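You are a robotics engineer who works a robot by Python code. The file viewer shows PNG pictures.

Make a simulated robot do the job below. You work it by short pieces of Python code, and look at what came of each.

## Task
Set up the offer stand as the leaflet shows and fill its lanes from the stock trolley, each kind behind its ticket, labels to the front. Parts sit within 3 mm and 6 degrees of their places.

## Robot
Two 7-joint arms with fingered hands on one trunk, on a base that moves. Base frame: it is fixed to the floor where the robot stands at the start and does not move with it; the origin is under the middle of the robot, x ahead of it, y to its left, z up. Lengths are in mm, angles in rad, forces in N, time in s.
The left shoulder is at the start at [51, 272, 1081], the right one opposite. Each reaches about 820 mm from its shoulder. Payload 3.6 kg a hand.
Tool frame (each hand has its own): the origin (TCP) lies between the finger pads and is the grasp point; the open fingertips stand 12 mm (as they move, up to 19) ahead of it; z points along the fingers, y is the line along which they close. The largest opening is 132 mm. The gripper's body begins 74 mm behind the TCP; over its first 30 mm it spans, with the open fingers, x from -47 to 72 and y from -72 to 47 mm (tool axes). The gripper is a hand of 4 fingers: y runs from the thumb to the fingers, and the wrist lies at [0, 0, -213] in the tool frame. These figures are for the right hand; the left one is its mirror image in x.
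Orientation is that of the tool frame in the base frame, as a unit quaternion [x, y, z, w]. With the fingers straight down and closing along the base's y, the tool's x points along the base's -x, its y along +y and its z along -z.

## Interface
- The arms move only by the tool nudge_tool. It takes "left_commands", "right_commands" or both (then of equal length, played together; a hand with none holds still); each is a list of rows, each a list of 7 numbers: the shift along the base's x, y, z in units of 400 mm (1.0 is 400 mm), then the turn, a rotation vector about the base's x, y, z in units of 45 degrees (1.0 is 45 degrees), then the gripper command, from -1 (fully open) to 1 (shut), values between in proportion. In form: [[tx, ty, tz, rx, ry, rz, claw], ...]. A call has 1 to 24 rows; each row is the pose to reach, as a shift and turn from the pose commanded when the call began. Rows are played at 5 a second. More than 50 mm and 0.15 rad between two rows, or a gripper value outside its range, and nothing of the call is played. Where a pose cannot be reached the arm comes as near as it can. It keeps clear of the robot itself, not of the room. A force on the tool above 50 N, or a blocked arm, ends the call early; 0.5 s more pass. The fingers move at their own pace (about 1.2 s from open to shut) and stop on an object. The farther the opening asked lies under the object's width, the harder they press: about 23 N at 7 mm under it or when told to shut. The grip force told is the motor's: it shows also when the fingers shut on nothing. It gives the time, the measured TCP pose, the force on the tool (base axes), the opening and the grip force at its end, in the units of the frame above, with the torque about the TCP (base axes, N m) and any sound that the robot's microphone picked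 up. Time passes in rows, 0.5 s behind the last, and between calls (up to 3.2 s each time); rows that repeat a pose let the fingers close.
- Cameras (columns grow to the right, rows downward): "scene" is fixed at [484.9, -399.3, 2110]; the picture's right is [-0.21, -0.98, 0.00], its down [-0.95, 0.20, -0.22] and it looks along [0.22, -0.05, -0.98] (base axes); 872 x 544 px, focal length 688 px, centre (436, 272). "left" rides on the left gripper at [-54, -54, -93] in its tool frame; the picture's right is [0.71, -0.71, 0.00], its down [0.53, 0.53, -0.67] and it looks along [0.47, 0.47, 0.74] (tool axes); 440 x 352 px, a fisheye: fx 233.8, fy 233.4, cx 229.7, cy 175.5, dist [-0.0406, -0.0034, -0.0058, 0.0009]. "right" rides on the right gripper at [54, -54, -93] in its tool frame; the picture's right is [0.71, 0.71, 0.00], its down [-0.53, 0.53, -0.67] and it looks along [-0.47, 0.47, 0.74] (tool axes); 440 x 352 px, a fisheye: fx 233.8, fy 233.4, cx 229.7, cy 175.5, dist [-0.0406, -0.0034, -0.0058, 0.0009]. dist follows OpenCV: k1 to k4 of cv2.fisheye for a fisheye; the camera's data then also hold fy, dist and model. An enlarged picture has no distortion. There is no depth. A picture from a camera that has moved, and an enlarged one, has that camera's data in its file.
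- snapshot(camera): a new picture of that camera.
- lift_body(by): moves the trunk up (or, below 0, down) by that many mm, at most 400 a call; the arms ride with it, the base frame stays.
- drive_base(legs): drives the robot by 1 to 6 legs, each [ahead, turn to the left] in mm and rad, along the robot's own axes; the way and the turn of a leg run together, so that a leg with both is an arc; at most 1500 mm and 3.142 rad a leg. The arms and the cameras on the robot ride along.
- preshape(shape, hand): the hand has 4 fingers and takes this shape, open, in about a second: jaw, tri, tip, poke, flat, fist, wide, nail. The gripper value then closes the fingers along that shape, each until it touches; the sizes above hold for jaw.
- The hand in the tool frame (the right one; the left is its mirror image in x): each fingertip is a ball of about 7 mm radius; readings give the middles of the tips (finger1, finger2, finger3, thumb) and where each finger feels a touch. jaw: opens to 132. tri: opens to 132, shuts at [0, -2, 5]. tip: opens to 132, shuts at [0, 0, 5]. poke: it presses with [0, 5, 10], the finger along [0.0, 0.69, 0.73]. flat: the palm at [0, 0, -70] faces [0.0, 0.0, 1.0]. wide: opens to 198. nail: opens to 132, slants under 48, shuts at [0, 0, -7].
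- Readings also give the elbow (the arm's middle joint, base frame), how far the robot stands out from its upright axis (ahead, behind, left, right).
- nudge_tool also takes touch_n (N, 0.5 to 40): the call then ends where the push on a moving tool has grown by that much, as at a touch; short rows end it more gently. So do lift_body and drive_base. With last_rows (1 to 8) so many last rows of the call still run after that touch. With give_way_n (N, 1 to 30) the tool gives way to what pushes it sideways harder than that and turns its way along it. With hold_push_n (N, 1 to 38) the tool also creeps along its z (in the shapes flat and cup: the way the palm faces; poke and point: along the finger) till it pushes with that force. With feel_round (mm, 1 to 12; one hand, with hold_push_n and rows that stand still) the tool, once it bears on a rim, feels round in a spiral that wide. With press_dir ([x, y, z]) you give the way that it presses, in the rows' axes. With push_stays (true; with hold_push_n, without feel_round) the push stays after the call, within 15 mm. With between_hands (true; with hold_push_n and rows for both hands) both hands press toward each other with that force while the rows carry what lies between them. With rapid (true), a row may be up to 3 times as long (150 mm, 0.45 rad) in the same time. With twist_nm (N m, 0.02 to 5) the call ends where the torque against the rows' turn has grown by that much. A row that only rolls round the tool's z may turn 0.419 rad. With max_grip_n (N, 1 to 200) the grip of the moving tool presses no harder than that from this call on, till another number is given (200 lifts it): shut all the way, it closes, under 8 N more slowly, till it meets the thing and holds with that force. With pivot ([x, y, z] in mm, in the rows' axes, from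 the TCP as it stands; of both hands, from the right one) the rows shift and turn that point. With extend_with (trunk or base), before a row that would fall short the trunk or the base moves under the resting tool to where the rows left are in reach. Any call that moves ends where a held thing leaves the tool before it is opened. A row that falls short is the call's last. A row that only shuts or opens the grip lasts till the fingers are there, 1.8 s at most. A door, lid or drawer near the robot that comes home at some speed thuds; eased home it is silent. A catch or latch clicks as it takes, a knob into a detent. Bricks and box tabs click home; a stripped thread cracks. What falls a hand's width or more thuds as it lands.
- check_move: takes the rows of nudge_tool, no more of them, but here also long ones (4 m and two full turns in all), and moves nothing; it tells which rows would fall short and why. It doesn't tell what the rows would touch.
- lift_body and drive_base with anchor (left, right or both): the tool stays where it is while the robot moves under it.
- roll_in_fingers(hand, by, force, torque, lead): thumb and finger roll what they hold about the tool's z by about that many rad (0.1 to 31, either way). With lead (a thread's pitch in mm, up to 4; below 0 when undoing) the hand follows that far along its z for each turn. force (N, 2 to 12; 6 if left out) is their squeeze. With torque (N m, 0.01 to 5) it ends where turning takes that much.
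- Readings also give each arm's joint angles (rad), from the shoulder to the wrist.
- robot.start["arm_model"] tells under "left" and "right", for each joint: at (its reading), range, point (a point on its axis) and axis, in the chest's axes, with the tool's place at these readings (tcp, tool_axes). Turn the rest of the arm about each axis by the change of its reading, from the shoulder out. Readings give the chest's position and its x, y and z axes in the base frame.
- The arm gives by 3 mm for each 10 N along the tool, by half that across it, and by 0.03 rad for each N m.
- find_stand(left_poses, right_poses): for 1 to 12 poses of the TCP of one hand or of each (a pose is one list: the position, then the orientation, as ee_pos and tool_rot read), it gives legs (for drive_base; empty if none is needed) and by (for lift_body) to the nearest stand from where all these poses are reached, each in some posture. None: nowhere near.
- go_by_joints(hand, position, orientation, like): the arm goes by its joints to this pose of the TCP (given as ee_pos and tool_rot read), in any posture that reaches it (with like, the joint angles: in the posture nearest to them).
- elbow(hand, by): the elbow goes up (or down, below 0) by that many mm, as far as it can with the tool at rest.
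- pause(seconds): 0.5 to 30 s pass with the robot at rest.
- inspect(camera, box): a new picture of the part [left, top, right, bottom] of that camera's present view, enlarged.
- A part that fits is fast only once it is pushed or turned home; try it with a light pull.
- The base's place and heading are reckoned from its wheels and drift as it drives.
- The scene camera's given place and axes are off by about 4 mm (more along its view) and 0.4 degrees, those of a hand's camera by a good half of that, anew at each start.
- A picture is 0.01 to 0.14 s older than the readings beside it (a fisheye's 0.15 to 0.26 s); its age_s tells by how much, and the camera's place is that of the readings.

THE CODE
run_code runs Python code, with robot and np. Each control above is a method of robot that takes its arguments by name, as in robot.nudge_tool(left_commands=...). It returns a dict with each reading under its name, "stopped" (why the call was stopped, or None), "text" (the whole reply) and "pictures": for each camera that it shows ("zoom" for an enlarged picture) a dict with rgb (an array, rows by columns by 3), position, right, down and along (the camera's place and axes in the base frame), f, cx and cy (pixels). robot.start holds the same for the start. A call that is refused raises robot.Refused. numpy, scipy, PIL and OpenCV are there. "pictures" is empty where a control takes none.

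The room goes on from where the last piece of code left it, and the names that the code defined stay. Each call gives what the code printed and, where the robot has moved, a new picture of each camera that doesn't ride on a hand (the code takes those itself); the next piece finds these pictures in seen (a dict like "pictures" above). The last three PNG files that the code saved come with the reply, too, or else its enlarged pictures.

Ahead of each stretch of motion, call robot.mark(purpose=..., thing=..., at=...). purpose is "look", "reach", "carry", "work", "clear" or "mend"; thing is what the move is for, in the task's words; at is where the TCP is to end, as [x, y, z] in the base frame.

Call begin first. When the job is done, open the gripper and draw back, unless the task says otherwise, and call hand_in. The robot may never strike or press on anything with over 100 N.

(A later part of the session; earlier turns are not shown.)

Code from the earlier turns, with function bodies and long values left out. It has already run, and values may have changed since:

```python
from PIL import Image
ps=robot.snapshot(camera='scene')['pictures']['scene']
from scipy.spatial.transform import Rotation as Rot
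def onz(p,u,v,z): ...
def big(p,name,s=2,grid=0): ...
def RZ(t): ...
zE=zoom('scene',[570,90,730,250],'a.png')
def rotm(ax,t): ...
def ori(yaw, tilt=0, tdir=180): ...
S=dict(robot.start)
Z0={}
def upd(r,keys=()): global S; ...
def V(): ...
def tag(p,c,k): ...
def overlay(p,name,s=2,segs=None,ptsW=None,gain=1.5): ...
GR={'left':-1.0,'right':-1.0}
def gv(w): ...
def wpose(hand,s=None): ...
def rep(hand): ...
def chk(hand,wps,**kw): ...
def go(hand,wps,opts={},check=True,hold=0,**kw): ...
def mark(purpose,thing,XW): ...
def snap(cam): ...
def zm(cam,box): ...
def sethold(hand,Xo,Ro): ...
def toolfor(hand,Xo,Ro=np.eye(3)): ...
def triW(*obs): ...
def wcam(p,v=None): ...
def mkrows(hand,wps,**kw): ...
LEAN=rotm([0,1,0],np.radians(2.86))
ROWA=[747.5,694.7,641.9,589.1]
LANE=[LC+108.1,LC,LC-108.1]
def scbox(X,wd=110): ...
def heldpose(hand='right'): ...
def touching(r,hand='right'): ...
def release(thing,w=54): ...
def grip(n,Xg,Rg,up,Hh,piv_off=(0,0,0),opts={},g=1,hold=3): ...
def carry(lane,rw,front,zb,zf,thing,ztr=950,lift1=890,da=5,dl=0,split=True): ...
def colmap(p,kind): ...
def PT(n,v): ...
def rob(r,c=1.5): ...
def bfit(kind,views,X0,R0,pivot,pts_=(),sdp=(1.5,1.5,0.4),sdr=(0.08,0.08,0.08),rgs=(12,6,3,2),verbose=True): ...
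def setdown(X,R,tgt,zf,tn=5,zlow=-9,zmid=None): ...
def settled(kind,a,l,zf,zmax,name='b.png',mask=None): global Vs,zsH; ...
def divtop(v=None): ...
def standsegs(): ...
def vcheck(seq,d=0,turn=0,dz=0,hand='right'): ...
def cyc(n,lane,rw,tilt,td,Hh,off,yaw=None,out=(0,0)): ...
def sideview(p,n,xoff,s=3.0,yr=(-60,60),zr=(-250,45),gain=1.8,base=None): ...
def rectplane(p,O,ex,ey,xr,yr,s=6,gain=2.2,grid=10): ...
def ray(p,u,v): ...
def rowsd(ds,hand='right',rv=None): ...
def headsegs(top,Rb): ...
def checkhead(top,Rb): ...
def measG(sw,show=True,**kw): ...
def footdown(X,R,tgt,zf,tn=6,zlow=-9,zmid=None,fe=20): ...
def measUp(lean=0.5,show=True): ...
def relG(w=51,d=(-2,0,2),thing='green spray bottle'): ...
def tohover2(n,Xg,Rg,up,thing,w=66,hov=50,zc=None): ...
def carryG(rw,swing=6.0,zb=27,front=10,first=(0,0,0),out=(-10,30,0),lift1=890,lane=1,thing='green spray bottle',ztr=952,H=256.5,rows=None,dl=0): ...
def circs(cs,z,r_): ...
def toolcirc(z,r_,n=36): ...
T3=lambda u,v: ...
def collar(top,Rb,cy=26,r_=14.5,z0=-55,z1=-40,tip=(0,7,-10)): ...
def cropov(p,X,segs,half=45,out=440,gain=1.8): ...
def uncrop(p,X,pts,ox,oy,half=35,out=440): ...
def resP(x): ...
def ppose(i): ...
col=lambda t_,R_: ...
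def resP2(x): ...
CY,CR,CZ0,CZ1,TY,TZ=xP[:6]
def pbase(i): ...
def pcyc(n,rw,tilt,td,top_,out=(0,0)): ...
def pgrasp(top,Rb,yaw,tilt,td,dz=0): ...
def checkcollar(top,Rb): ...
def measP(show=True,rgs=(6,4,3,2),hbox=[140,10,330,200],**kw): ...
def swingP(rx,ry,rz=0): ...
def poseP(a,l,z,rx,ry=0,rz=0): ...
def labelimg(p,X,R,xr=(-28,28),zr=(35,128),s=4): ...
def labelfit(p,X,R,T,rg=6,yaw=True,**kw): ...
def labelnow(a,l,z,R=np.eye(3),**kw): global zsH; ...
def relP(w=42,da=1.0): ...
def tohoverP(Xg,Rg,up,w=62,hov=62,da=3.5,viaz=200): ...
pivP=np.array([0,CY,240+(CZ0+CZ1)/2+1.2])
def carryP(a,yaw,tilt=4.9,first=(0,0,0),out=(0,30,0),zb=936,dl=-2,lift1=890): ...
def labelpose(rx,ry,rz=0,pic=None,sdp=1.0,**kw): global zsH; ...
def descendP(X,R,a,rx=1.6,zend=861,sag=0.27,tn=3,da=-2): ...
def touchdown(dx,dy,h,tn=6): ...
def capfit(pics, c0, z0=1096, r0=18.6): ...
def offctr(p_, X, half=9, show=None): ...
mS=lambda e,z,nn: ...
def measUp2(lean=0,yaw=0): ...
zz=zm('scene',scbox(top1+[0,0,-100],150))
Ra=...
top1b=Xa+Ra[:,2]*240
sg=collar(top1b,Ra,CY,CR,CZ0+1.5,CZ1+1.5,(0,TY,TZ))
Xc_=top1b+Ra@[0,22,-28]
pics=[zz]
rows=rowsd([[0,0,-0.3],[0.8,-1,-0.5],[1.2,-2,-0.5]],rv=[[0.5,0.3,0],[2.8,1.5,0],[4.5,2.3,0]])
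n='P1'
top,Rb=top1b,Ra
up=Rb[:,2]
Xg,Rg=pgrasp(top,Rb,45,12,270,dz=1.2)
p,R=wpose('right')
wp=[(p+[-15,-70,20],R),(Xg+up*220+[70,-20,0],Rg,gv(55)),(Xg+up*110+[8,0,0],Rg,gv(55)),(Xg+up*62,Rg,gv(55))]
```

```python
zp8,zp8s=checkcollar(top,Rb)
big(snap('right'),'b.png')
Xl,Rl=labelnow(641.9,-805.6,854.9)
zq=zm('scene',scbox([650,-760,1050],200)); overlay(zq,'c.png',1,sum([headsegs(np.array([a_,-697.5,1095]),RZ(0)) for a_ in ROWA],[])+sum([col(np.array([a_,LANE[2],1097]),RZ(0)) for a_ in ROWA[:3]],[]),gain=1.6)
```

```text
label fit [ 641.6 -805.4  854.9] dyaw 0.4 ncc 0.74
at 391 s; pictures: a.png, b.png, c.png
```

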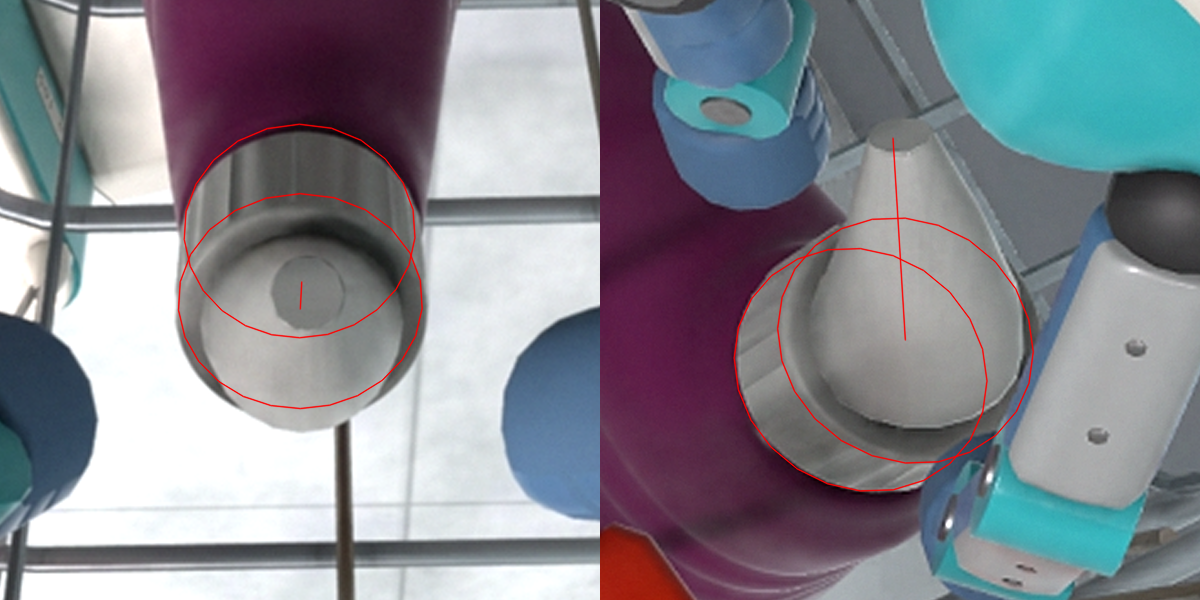

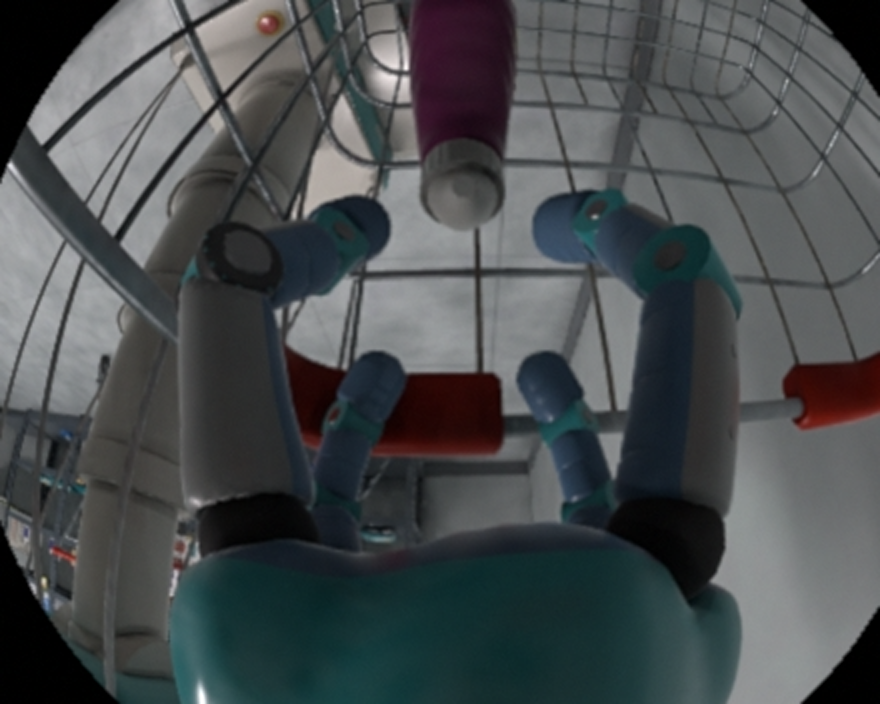

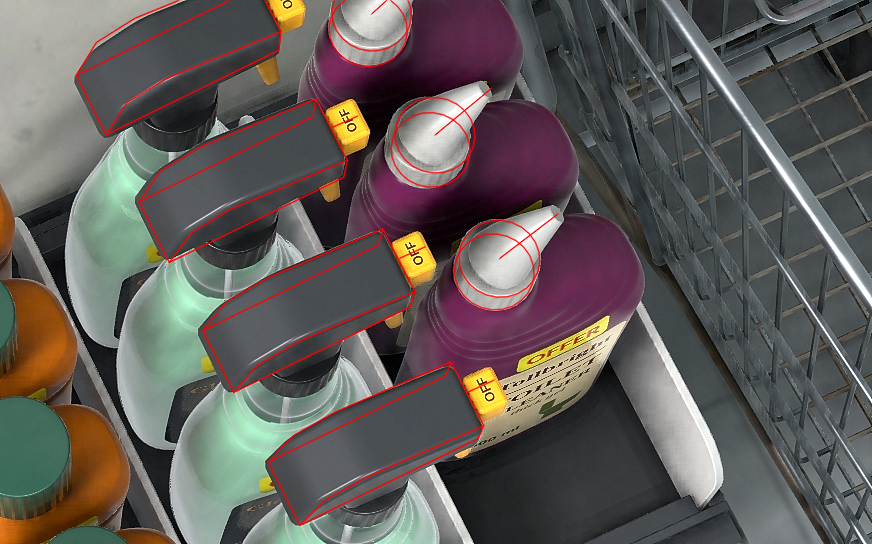

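```python
ph=snap('right'); Bp,e_=triW((ph,250,206),(zz,795,446)); print(Bp,e_)
assert Bp[0]<338
r=grip(n,Xg,Rg,up,240)
sethold('right',top-Rb[:,2]*240,Rb)
X,Ro=heldpose(); u=LEAN[:,2]
Rs=ori(45,1.8,270); a=ROWA[3]-6; zb=938
P=np.array([a,LANE[2]+1,zb])+rotm([1,0,0],np.radians(0.8))@pivP; T=P-Rs[:,2]*5
mark('carry','purple bottle',T+[6,0,854.5-zb])
w=[toolfor('right',X+u*8+[10,0,0],Ro),toolfor('right',X+u*30+[40,-5,0],Ro),toolfor('right',X+u*150+[70,-25,0],Ro),toolfor('right',X+u*295+[90,-30,0],Ro),toolfor('right',X+u*365+[100,0,0],Ro),(T+[-4,-45,14],Rs),(T,Rs)]
print(len(mkrows('right',w,step=45,rstep=0.14,blend=25)), chk('right',w,step=45,rstep=0.14,blend=25))
```

```text
[  328.8 -1082.    863.6] [1.7, 1.7]
right W [  389.5 -1066.8   803.9] yaw 135.47 zaxis [-254.    4. -967.] F [-0.3  0.1  0. ] M [-19.   5.  20.] w 53.4 gf 0.0 t 392.3
right W [  389.9 -1067.1   804.4] yaw 135.46 zaxis [-252.    3. -968.] F [ 0.6 -0.4 -1.1] M [ 17. -97. -30.] w 25.1 gf 16.8 t 394.3
   left_mean force: [-0.1, 0.06, 0.11]
   right_mean force: [0.21, 0.0, 0.19]
   right_touch: [[15.1, 0.1, 5.2], [0.0, 15.9, 4.6], [-14.2, 0.0, 4.8], [-1.3, -14.0, 6.0]]
22 every row is in reach
at 394 s; pictures: scene
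```

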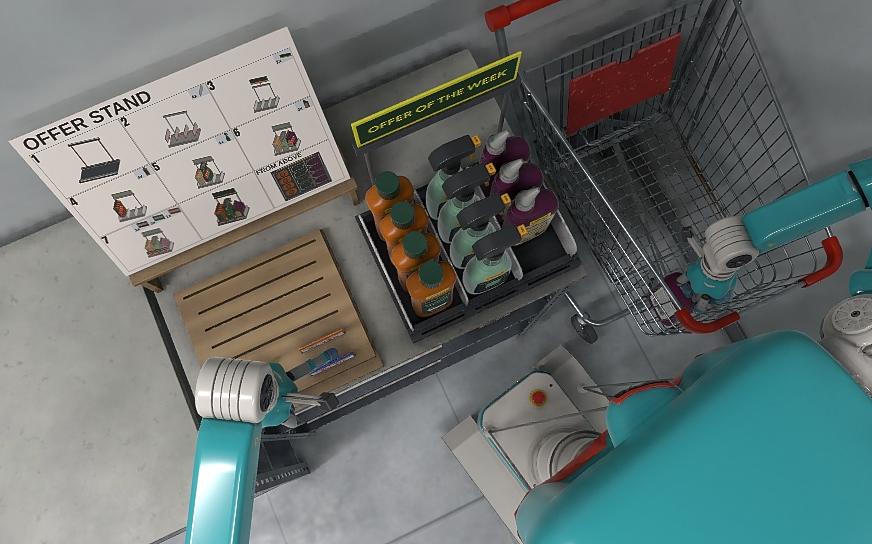

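```python
r=go('right',w,step=45,rstep=0.14,blend=25)
```

```text
right W [ 582.7 -780.2 1143.7] yaw 45.02 zaxis [   1.   40. -999.] F [-0.5  0.  -5.8] M [131.  29.  20.] w 25.0 gf 22.6 t 399.9
   right_touch: [[15.9, 0.4, 6.2], [-0.9, 14.4, 3.9], [-14.3, 0.1, 3.8], [-0.3, -15.0, 5.4]]
at 400 s; pictures: scene
```

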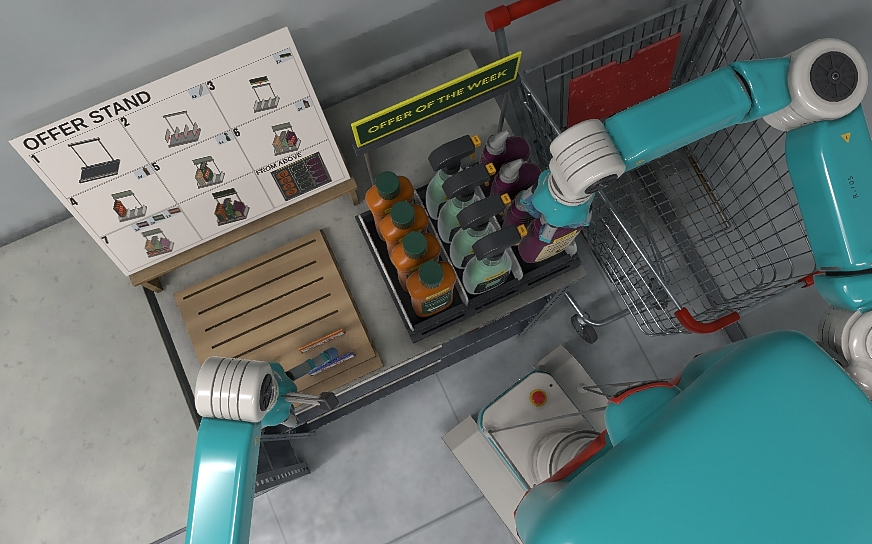

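```python
swingP(0.5,0)
X2_,R2_=measP(rgs=(8,5,3,2))
X1,R1_=labelpose(0.5,0,0,pic=zsH)
```

```text
pred [ 582.6 -804.1  937.7] [ 0.5  0.  -0. ]
base [ 582.9 -803.6  938.5] rpy [0.8, -0.0, -0.8] grip shift [ 0.6 -0.3  0.9] n [80, 70] med res 0.59
base [ 583.6 -803.5  937. ] rpy [ 0.8 -0.3 -1.1] piv shift [-0.3  0.4] ncc 0.92
at 400 s; pictures: a.png, b.png
```

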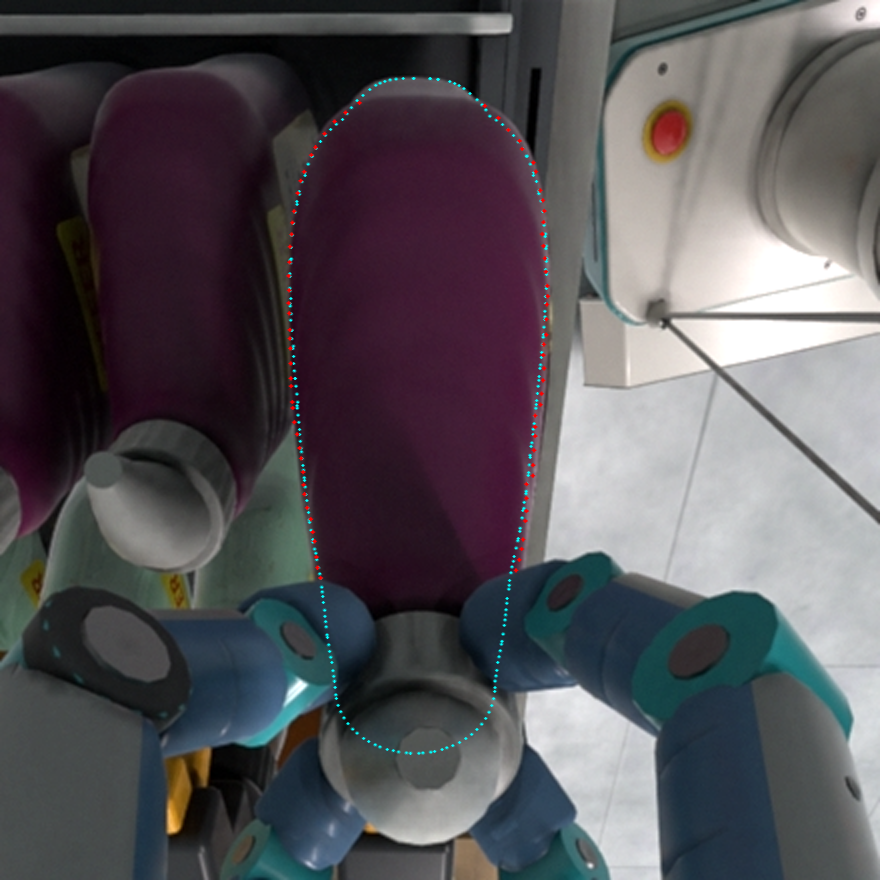

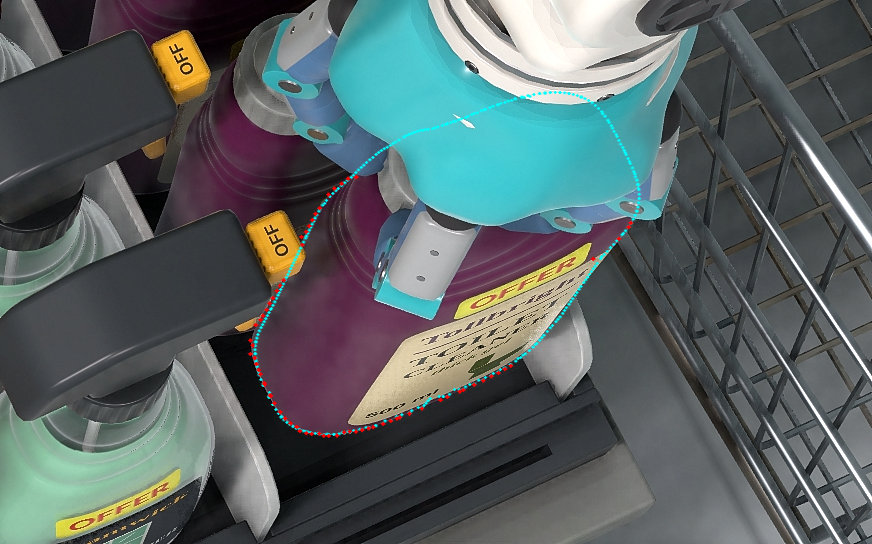

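```python
X1=(X1+X2_)/2; R1_=Rot.from_euler('xyz',[0.8,-0.1,-0.9],degrees=True).as_matrix()
r=descendP(X1,R1_,589.0,rx=0.3,da=-0.8)
```

```text
right W [ 587.2 -781.4 1067.4] yaw 45.77 zaxis [   -1.    27. -1000.] F [-0.2 -0.6 -4.7] M [158. -30.  20.] w 24.9 gf 23.4 t 404.2
   right_touch: [[16.1, 0.1, 4.9], [0.1, 15.3, 4.3], [-14.1, 0.2, 4.7], [0.2, -15.2, 4.5]]
at 404 s; pictures: scene
```

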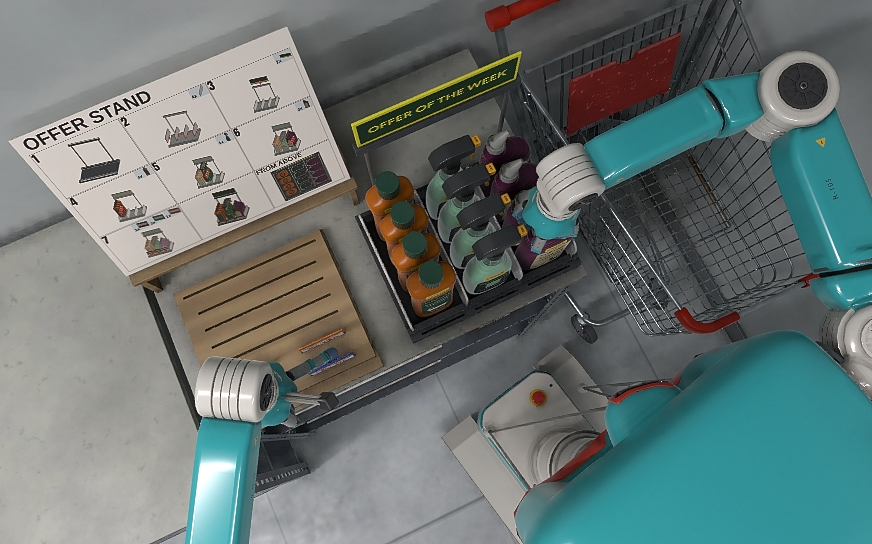

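```python
swingP(0.3,0)
X2_,R2_=measP(rgs=(4,3,2))
X1,R1_=labelpose(0.3,0,0,pic=zsH)
```

```text
pred [ 587.8 -806.5  861.7] [ 0.3  0.  -0. ]
base [ 586.8 -806.   862. ] rpy [0.2, 0.3, -0.4] grip shift [0.4 0.7 0.3] n [81, 31] med res 0.67
base [ 587.4 -807.4  861.2] rpy [-0.3 -0.  -0.4] piv shift [-0.2  1.5] ncc 0.89
at 404 s; pictures: a.png, b.png
```

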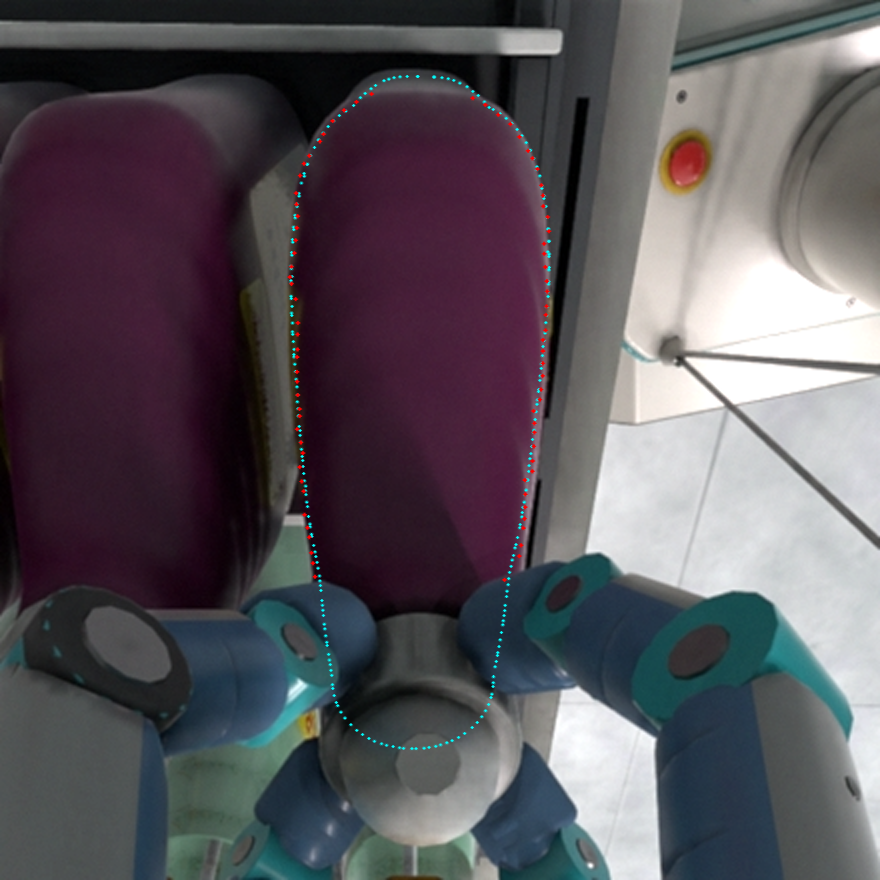

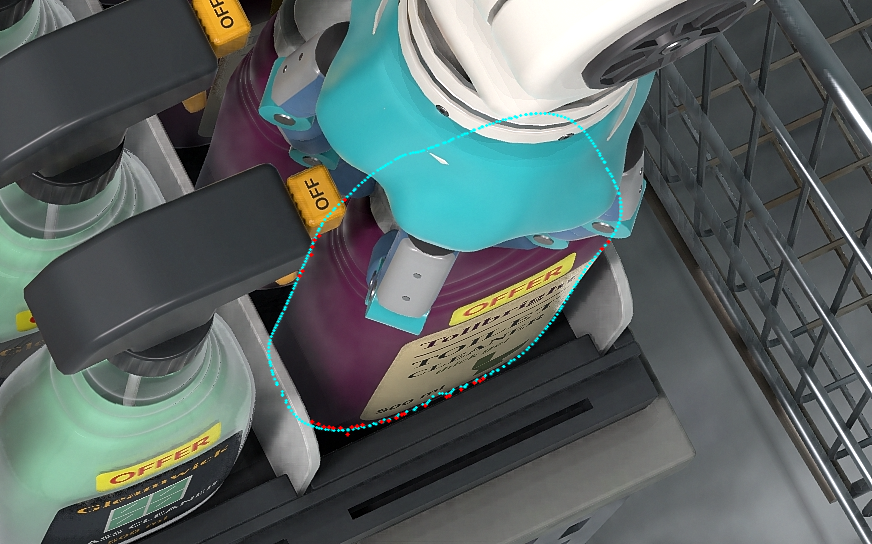

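```python
r=touchdown(1.8,1.2,8,tn=5)
```

```text
STOPPED: stopped in row 5 (right hand): the force on the tool changed by as much as was asked; the commanded pose now lies on the row's line, as far along as the tool got
right W [ 588.9 -781.  1060. ] yaw 45.77 zaxis [   -1.    27. -1000.] F [-0.5 -0.7 -3.1] M [158.  53.  10.] w 25.0 gf 22.9 t 405.6
   right_touch: [[17.1, -0.2, 4.8], [-0.3, 15.3, 3.6], [-14.0, 0.2, 3.6], [0.1, -15.0, 4.9]]
at 406 s; pictures: scene
```

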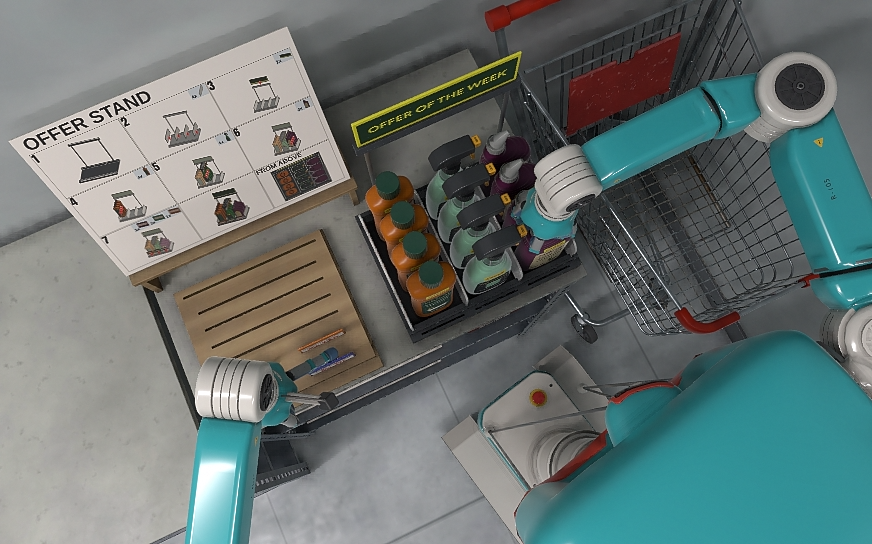

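```python
X1,R1_=labelpose(0,0,0)
Xl,Rl=labelnow(589.1,-805.6,854.9)
zt=zm('scene',scbox([580,-380,900],130)); Image.fromarray(np.clip(np.asarray(zt['rgb'])*1.4,0,255).astype(np.uint8)).save('a.png')
zs_=zm('scene',scbox([545,-697,870],210)); overlay(zs_,'b.png',2,standsegs())
v=V()
for k in ('or','gr','pu'): print(k,[np.round(PT(('f',k+c_),v),1).tolist() for c_ in ('TL','TR','BL','BR') if f'{k}{c_}_0' in v or True and (lambda:True)()] if True else None)
```

```text
base [ 588.7 -806.8  853.8] rpy [-0.4  0.3 -0.4] piv shift [0.4 1.9] ncc 0.89
label fit [ 588.9 -805.9  854.9] dyaw -0.4 ncc 0.84
or [[602.5, -339.5, 914.6], [602.1, -423.3, 916.8], [600.6, -338.5, 875.9], [600.3, -424.6, 877.4]]
gr [[557.3, -200.0, 914.2], [557.4, -284.2, 917.3], [555.9, -199.1, 875.7], [555.7, -285.9, 878.0]]
pu [[602.4, -199.9, 914.3], [602.1, -284.5, 917.2], [600.1, -199.8, 876.7], [600.2, -285.7, 877.9]]
at 406 s; pictures: a.png, b.png
```

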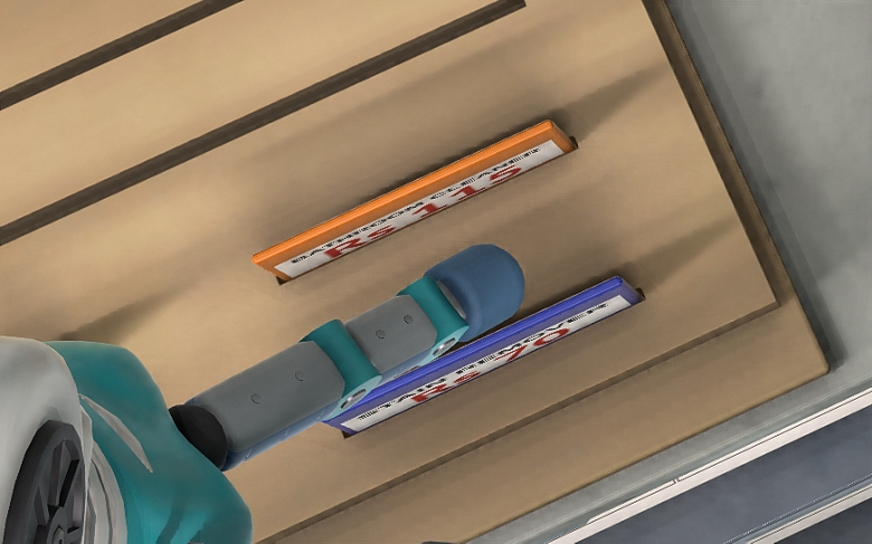

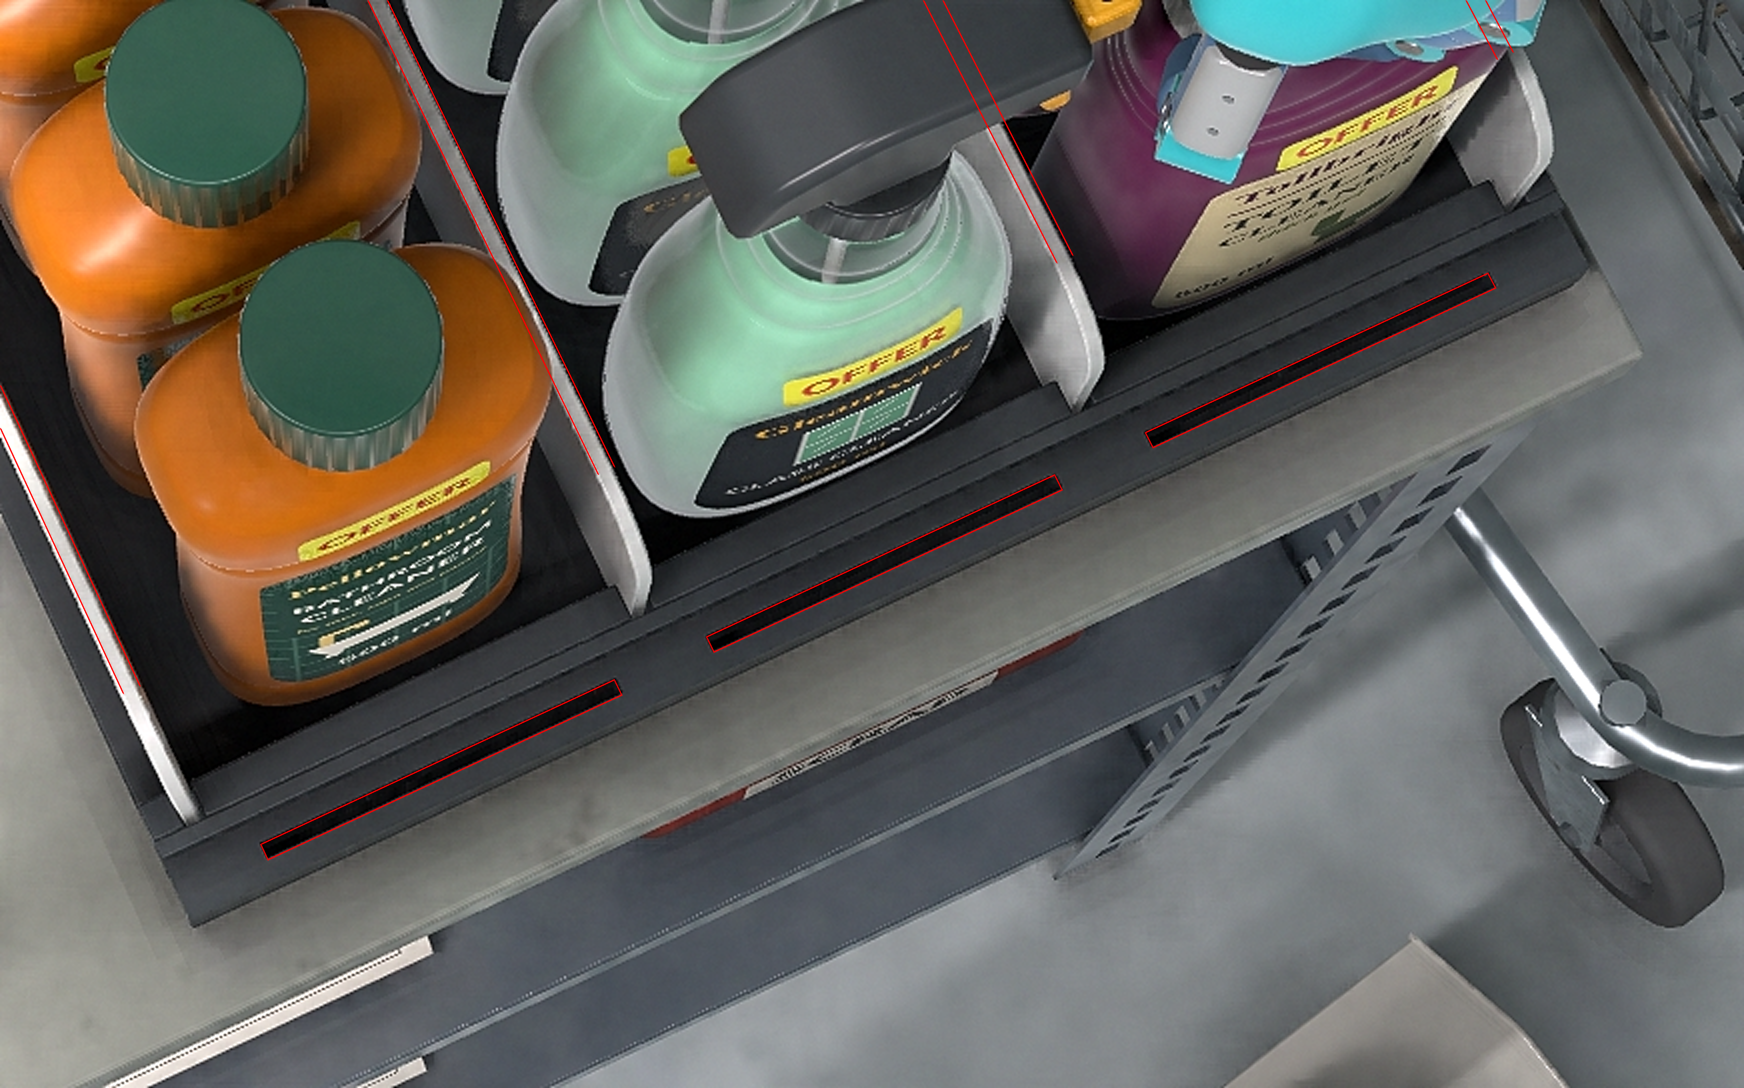

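```python
TK={'or':(np.array([602.3,-381.4,915.7]),0),'gr':(np.array([557.3,-242.1,915.7]),1),'pu':(np.array([602.2,-242.2,915.7]),2)}
def tcyc(k,yaw,tilt=21):
    c_,i=TK[k]; R0=ori(yaw); Rs=ori(yaw,tilt,180); g=c_+[0,0,-5]; s=np.array([541,LANE[i],901])
    return [(g+[-30,0,90],R0),(g+[0,0,40],R0),(g,R0),(g+[0,0,50],R0),(np.array([520,-480,985]),ori(yaw,10,180)),(s+[-45,30,60],Rs),(s+[-14,0,12],Rs),(s+[2,0,-3],Rs),(s+[-30,0,50],ori(yaw,25,180))]
for yaw in (-135,-45):
    for d_,turn,dz in ((0,0,0),(0,-8,0),(0,-15,0),(0,-15,-80),(0,-8,-80),(40,-13,0)):
        print(yaw,(d_,turn,dz),[vcheck(tcyc(k,yaw),d_,turn,dz,'left')[:70] for k in TK])
```

```text
-135 (0, 0, 0) ['row 1, 2, 3, 4, 5 (row 1: joint 7 at its end; short by 44.0 mm and 0.2', 'row 1, 2, 3, 4, 5 (row 1: joint 7 at its end; short by 71.0 mm and 0.5', 'row 1, 2, 3, 4, 5 (row 1: joint 7 at its end; short by 81.0 mm and 0.5']
-135 (0, -8, 0) ['row 1, 2, 3, 4, 5 (row 1: joint 7 at its end; short by 28.0 mm and 0.2', 'row 1, 2, 3, 4, 5 (row 1: joint 7 at its end; short by 86.0 mm and 0.4', 'row 1, 2, 3, 4, 5 (row 1: joint 7 at its end; short by 88.0 mm and 0.4']
-135 (0, -15, 0) ['row 1, 2, 3, 4 (row 1: joint 7 at its end; short by 23.0 mm and 0.14 ', 'row 1, 2, 3, 4, 5 (row 1: joint 7 at its end; short by 107.0 mm and 0.', 'row 1, 2, 3, 4, 5 (row 1: joint 7 at its end; short by 105.0 mm and 0.']
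-135 (0, -15, -80) ['row 1, 2, 3, 4, 5, 6 (row 1: joint 7 at its end; short by 14.0 mm and ', 'row 1, 2, 3, 4, 5 (row 1: joint 7 at its end; short by 92.0 mm and 0.3', 'row 1, 2, 3, 4, 5 (row 1: joint 7 at its end; short by 92.0 mm and 0.3']
-135 (0, -8, -80) ['row 1, 2, 3, 4, 5 (row 1: joint 7 at its end; short by 10.0 mm and 0.2', 'row 1, 2, 3, 4, 5 (row 1: joint 7 at its end; short by 67.0 mm and 0.4', 'row 1, 2, 3, 4, 5 (row 1: joint 7 at its end; short by 67.0 mm and 0.4']
-135 (40, -13, 0) ['row 1, 2, 3, 4, 6 (row 1: joint 7 at its end; short by 12.0 mm and 0.0', 'row 1, 2, 3, 4, 5 (row 1: joint 7 at its end; short by 98.0 mm and 0.3', 'row 1, 2, 3, 4, 5 (row 1: joint 7 at its end; short by 94.0 mm and 0.3']
-45 (0, 0, 0) ['OK', 'OK', 'OK']
-45 (0, -8, 0) ['OK', 'OK', 'OK']
-45 (0, -15, 0) ['OK', 'OK', 'OK']
-45 (0, -15, -80) ['row 6 (row 6: joint 4, 6 at its end; short by 27.0 mm and 0.07 ', 'OK', 'OK']
-45 (0, -8, -80) ['OK', 'OK', 'OK']
-45 (40, -13, 0) ['row 6 (row 6: joint 4, 6 at its end; short by 43.0 mm and 0.105 ', 'OK', 'OK']
at 406 s; pictures: scene
```

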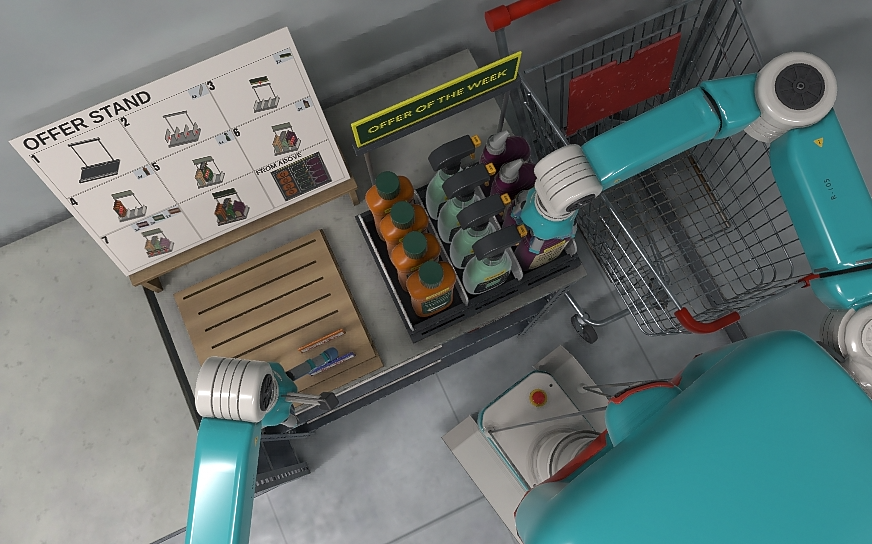

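```python
mark('clear','purple bottle',[500,-1030,1130])
rows=rowsd([[0,0,-0.3],[0,-0.7,-0.7],[0,-1.5,-0.7]],rv=[[0.4,0,0],[2,0,0],[3,0,0]])
for rw in rows: rw[6]=gv(47)
r=upd(robot.nudge_tool(right_commands=rows)); GR['right']=gv(47); rep('right')
assert not touching(r)
p,R=wpose('right')
r=go('right',[(p+[0,-2,7],R),(p+[0,-10,17],R),(p+[-3,-26,46],R),(p+[-25,-90,72],R),(np.array([500,-1030,1130]),ori(45))],step=30,blend=8)
r=upd(robot.preshape(shape='jaw',hand='left')); GR['left']=-1; rep('left')
```

```text
right W [ 588.3 -781.3 1059.4] yaw 45.75 zaxis [  -1.   77. -997.] F [-0.7  0.1  0.1] M [  2. -32.  30.] w 46.2 gf 0.1 t 406.7
right W [  501.3 -1032.   1129.9] yaw 45.35 zaxis [   -1.     4. -1000.] F [ 0.1 -0.4  0.5] M [51. -3.  0.] w 46.3 gf 0.0 t 409.9
left W [ 511.6 -317.2 1123.6] yaw -76.60 zaxis [    3.    -6. -1000.] F [-0.7 -0.1 -0.2] M [ 56.  17. -20.] w 126.6 gf 0.0 t 410.8
at 411 s; pictures: scene
```

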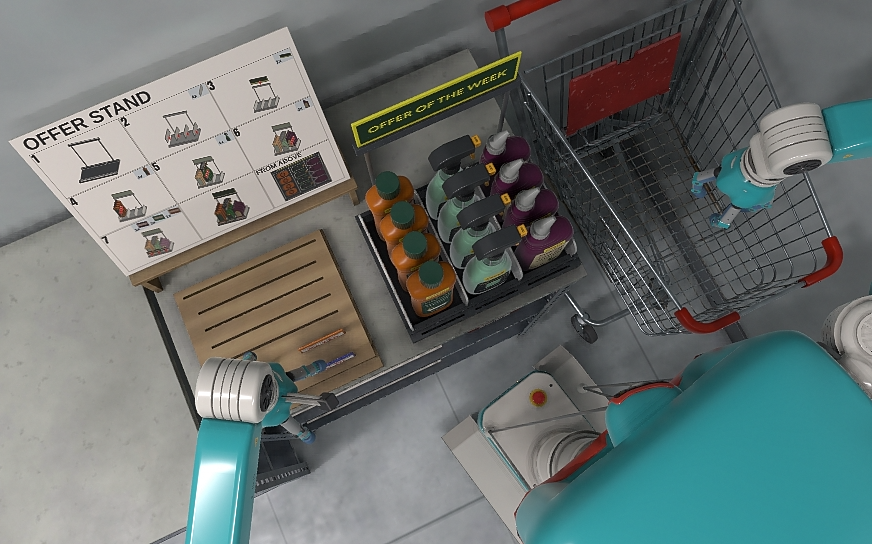

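```python
Xl,Rl=labelnow(589.1,-805.6,854.9)
zq=zm('scene',scbox([660,-730,1020],260)); overlay(zq,'c.png',2,sum([headsegs(np.array([a_,-697.5,1095]),RZ(0)) for a_ in ROWA],[])+sum([col(np.array([a_,LANE[2],1097]),RZ(0)) for a_ in ROWA],[]),gain=1.6)
```

```text
label fit [ 589.  -806.   854.9] dyaw -0.4 ncc 0.84
at 411 s; pictures: c.png
```

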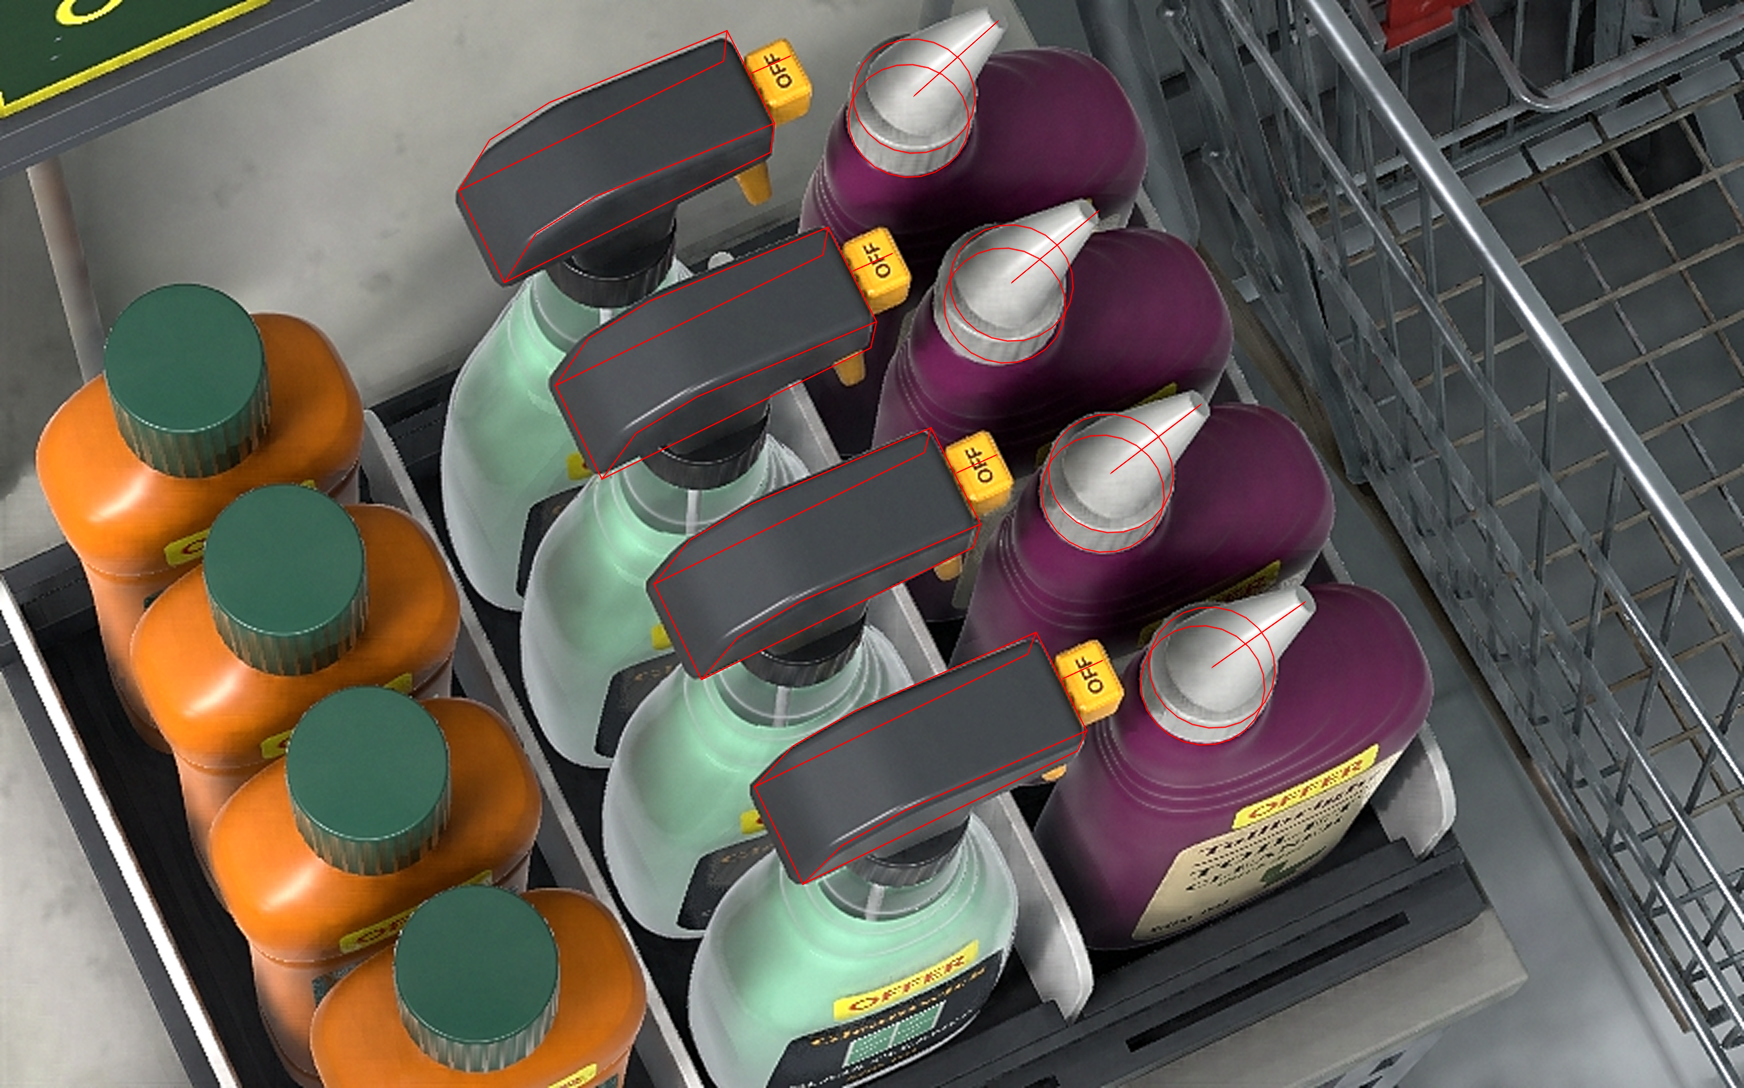

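```python
k='or'; c_,i=TK[k]; Rg=ori(-45); Xg=c_+[0,0,-5.5]
p,R=wpose('left'); mark('reach','orange ticket',Xg)
r=go('left',[(Xg+[-10,0,100],Rg,gv(28)),(Xg+[0,0,38],Rg,gv(28))],step=35,blend=30)
```

```text
left W [ 603.2 -382.6  948.1] yaw -44.87 zaxis [   -3.     6. -1000.] F [-0.5  0.3 -0.3] M [ -2. -10.  10.] w 33.4 gf 2.0 t 412.9
at 413 s; pictures: scene
```

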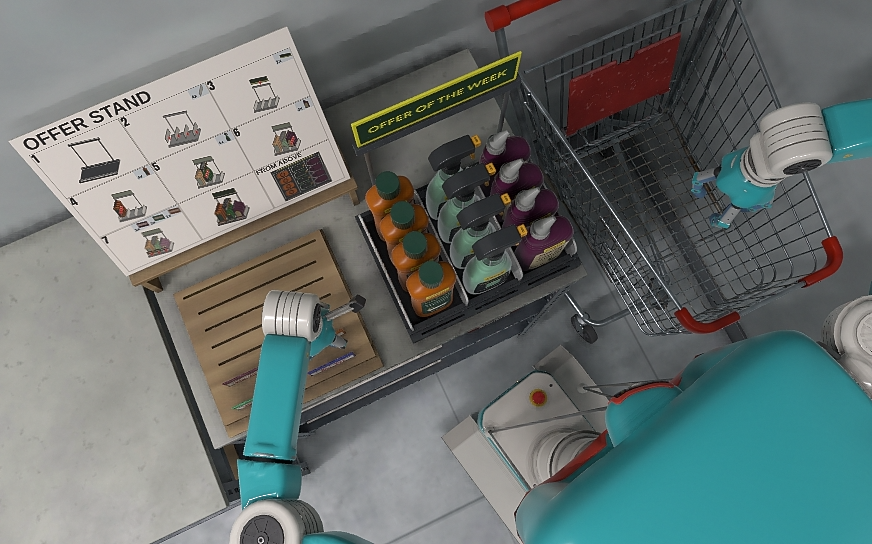

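```python
def tksegs(c_,R=np.eye(3),hl=42,H=40,t=1.5):
    Q=lambda x,y,z:c_+R@np.array([x,y,z]); sg=[]
    for x in (-t,t): sg+=[(Q(x,-hl,0),Q(x,hl,0)),(Q(x,-hl,0),Q(x,-hl,-H)),(Q(x,hl,0),Q(x,hl,-H)),(Q(x,-hl,-H),Q(x,hl,-H))]
    return sg
zt1=zm('left',[140,30,320,230]); overlay(zt1,'a.png',2,tksegs(c_),gain=1.3)
big(snap('left'),'b.png')
```

```text
at 413 s; pictures: a.png, b.png
```

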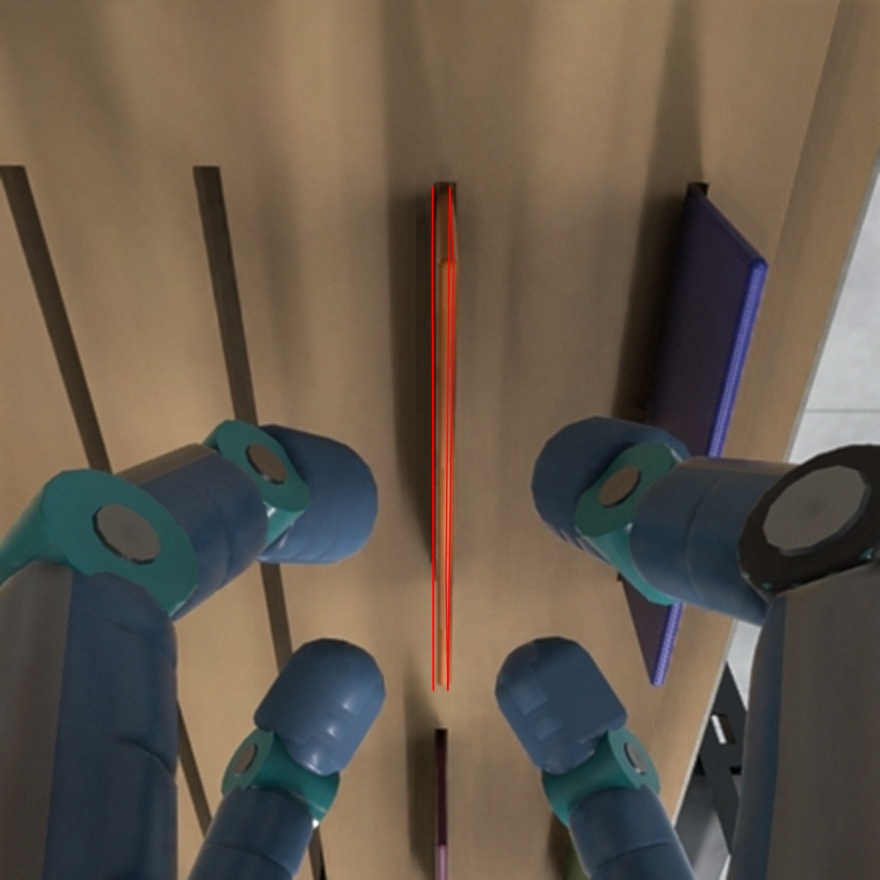

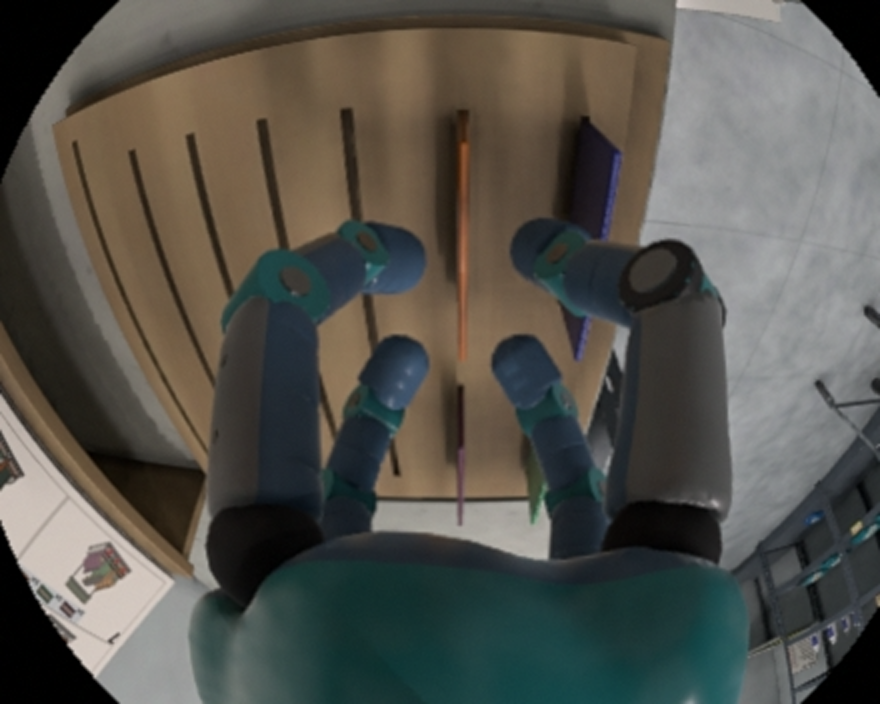

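```python
r=upd(robot.nudge_tool(left_commands=rowsd([[-0.3,0.5,-8],[-0.5,1,-20],[-0.5,1.2,-31],[-0.5,1.2,-37.5],[-0.5,1.2,-37.5]],'left'))); rep('left')
assert not touching(r,'left')
r=upd(robot.nudge_tool(left_commands=[rw[:6]+[1] for rw in rowsd([[0,0,0]]*4,'left')],max_grip_n=7)); GR['left']=1; rep('left'); print(S['left_fingertips'])
```

```text
left W [ 601.1 -380.3  910.5] yaw -44.87 zaxis [   -3.     6. -1000.] F [ 0.  -0.6 -0.8] M [-10.   2.  10.] w 28.4 gf 0.0 t 414.1
left W [ 600.8 -379.9  910.4] yaw -44.87 zaxis [   -3.     6. -1000.] F [ 0.2 -0.5  0.9] M [  5. -22.  20.] w 5.9 gf 6.7 t 415.9
   left_mean force: [0.05, 0.11, 0.19]
   left_touch: [[-5.0, -1.4, 5.1], [2.3, 4.9, 5.0], [5.0, 3.1, 5.0], [-3.7, -5.1, 5.8]]
   right_mean force: [-0.01, -0.09, -0.02]
[[-7.6, 0.7, 5.0], [-0.4, 8.6, 6.2], [8.1, -0.3, 4.5], [-0.5, -7.6, 4.2]]
at 416 s; pictures: scene
```

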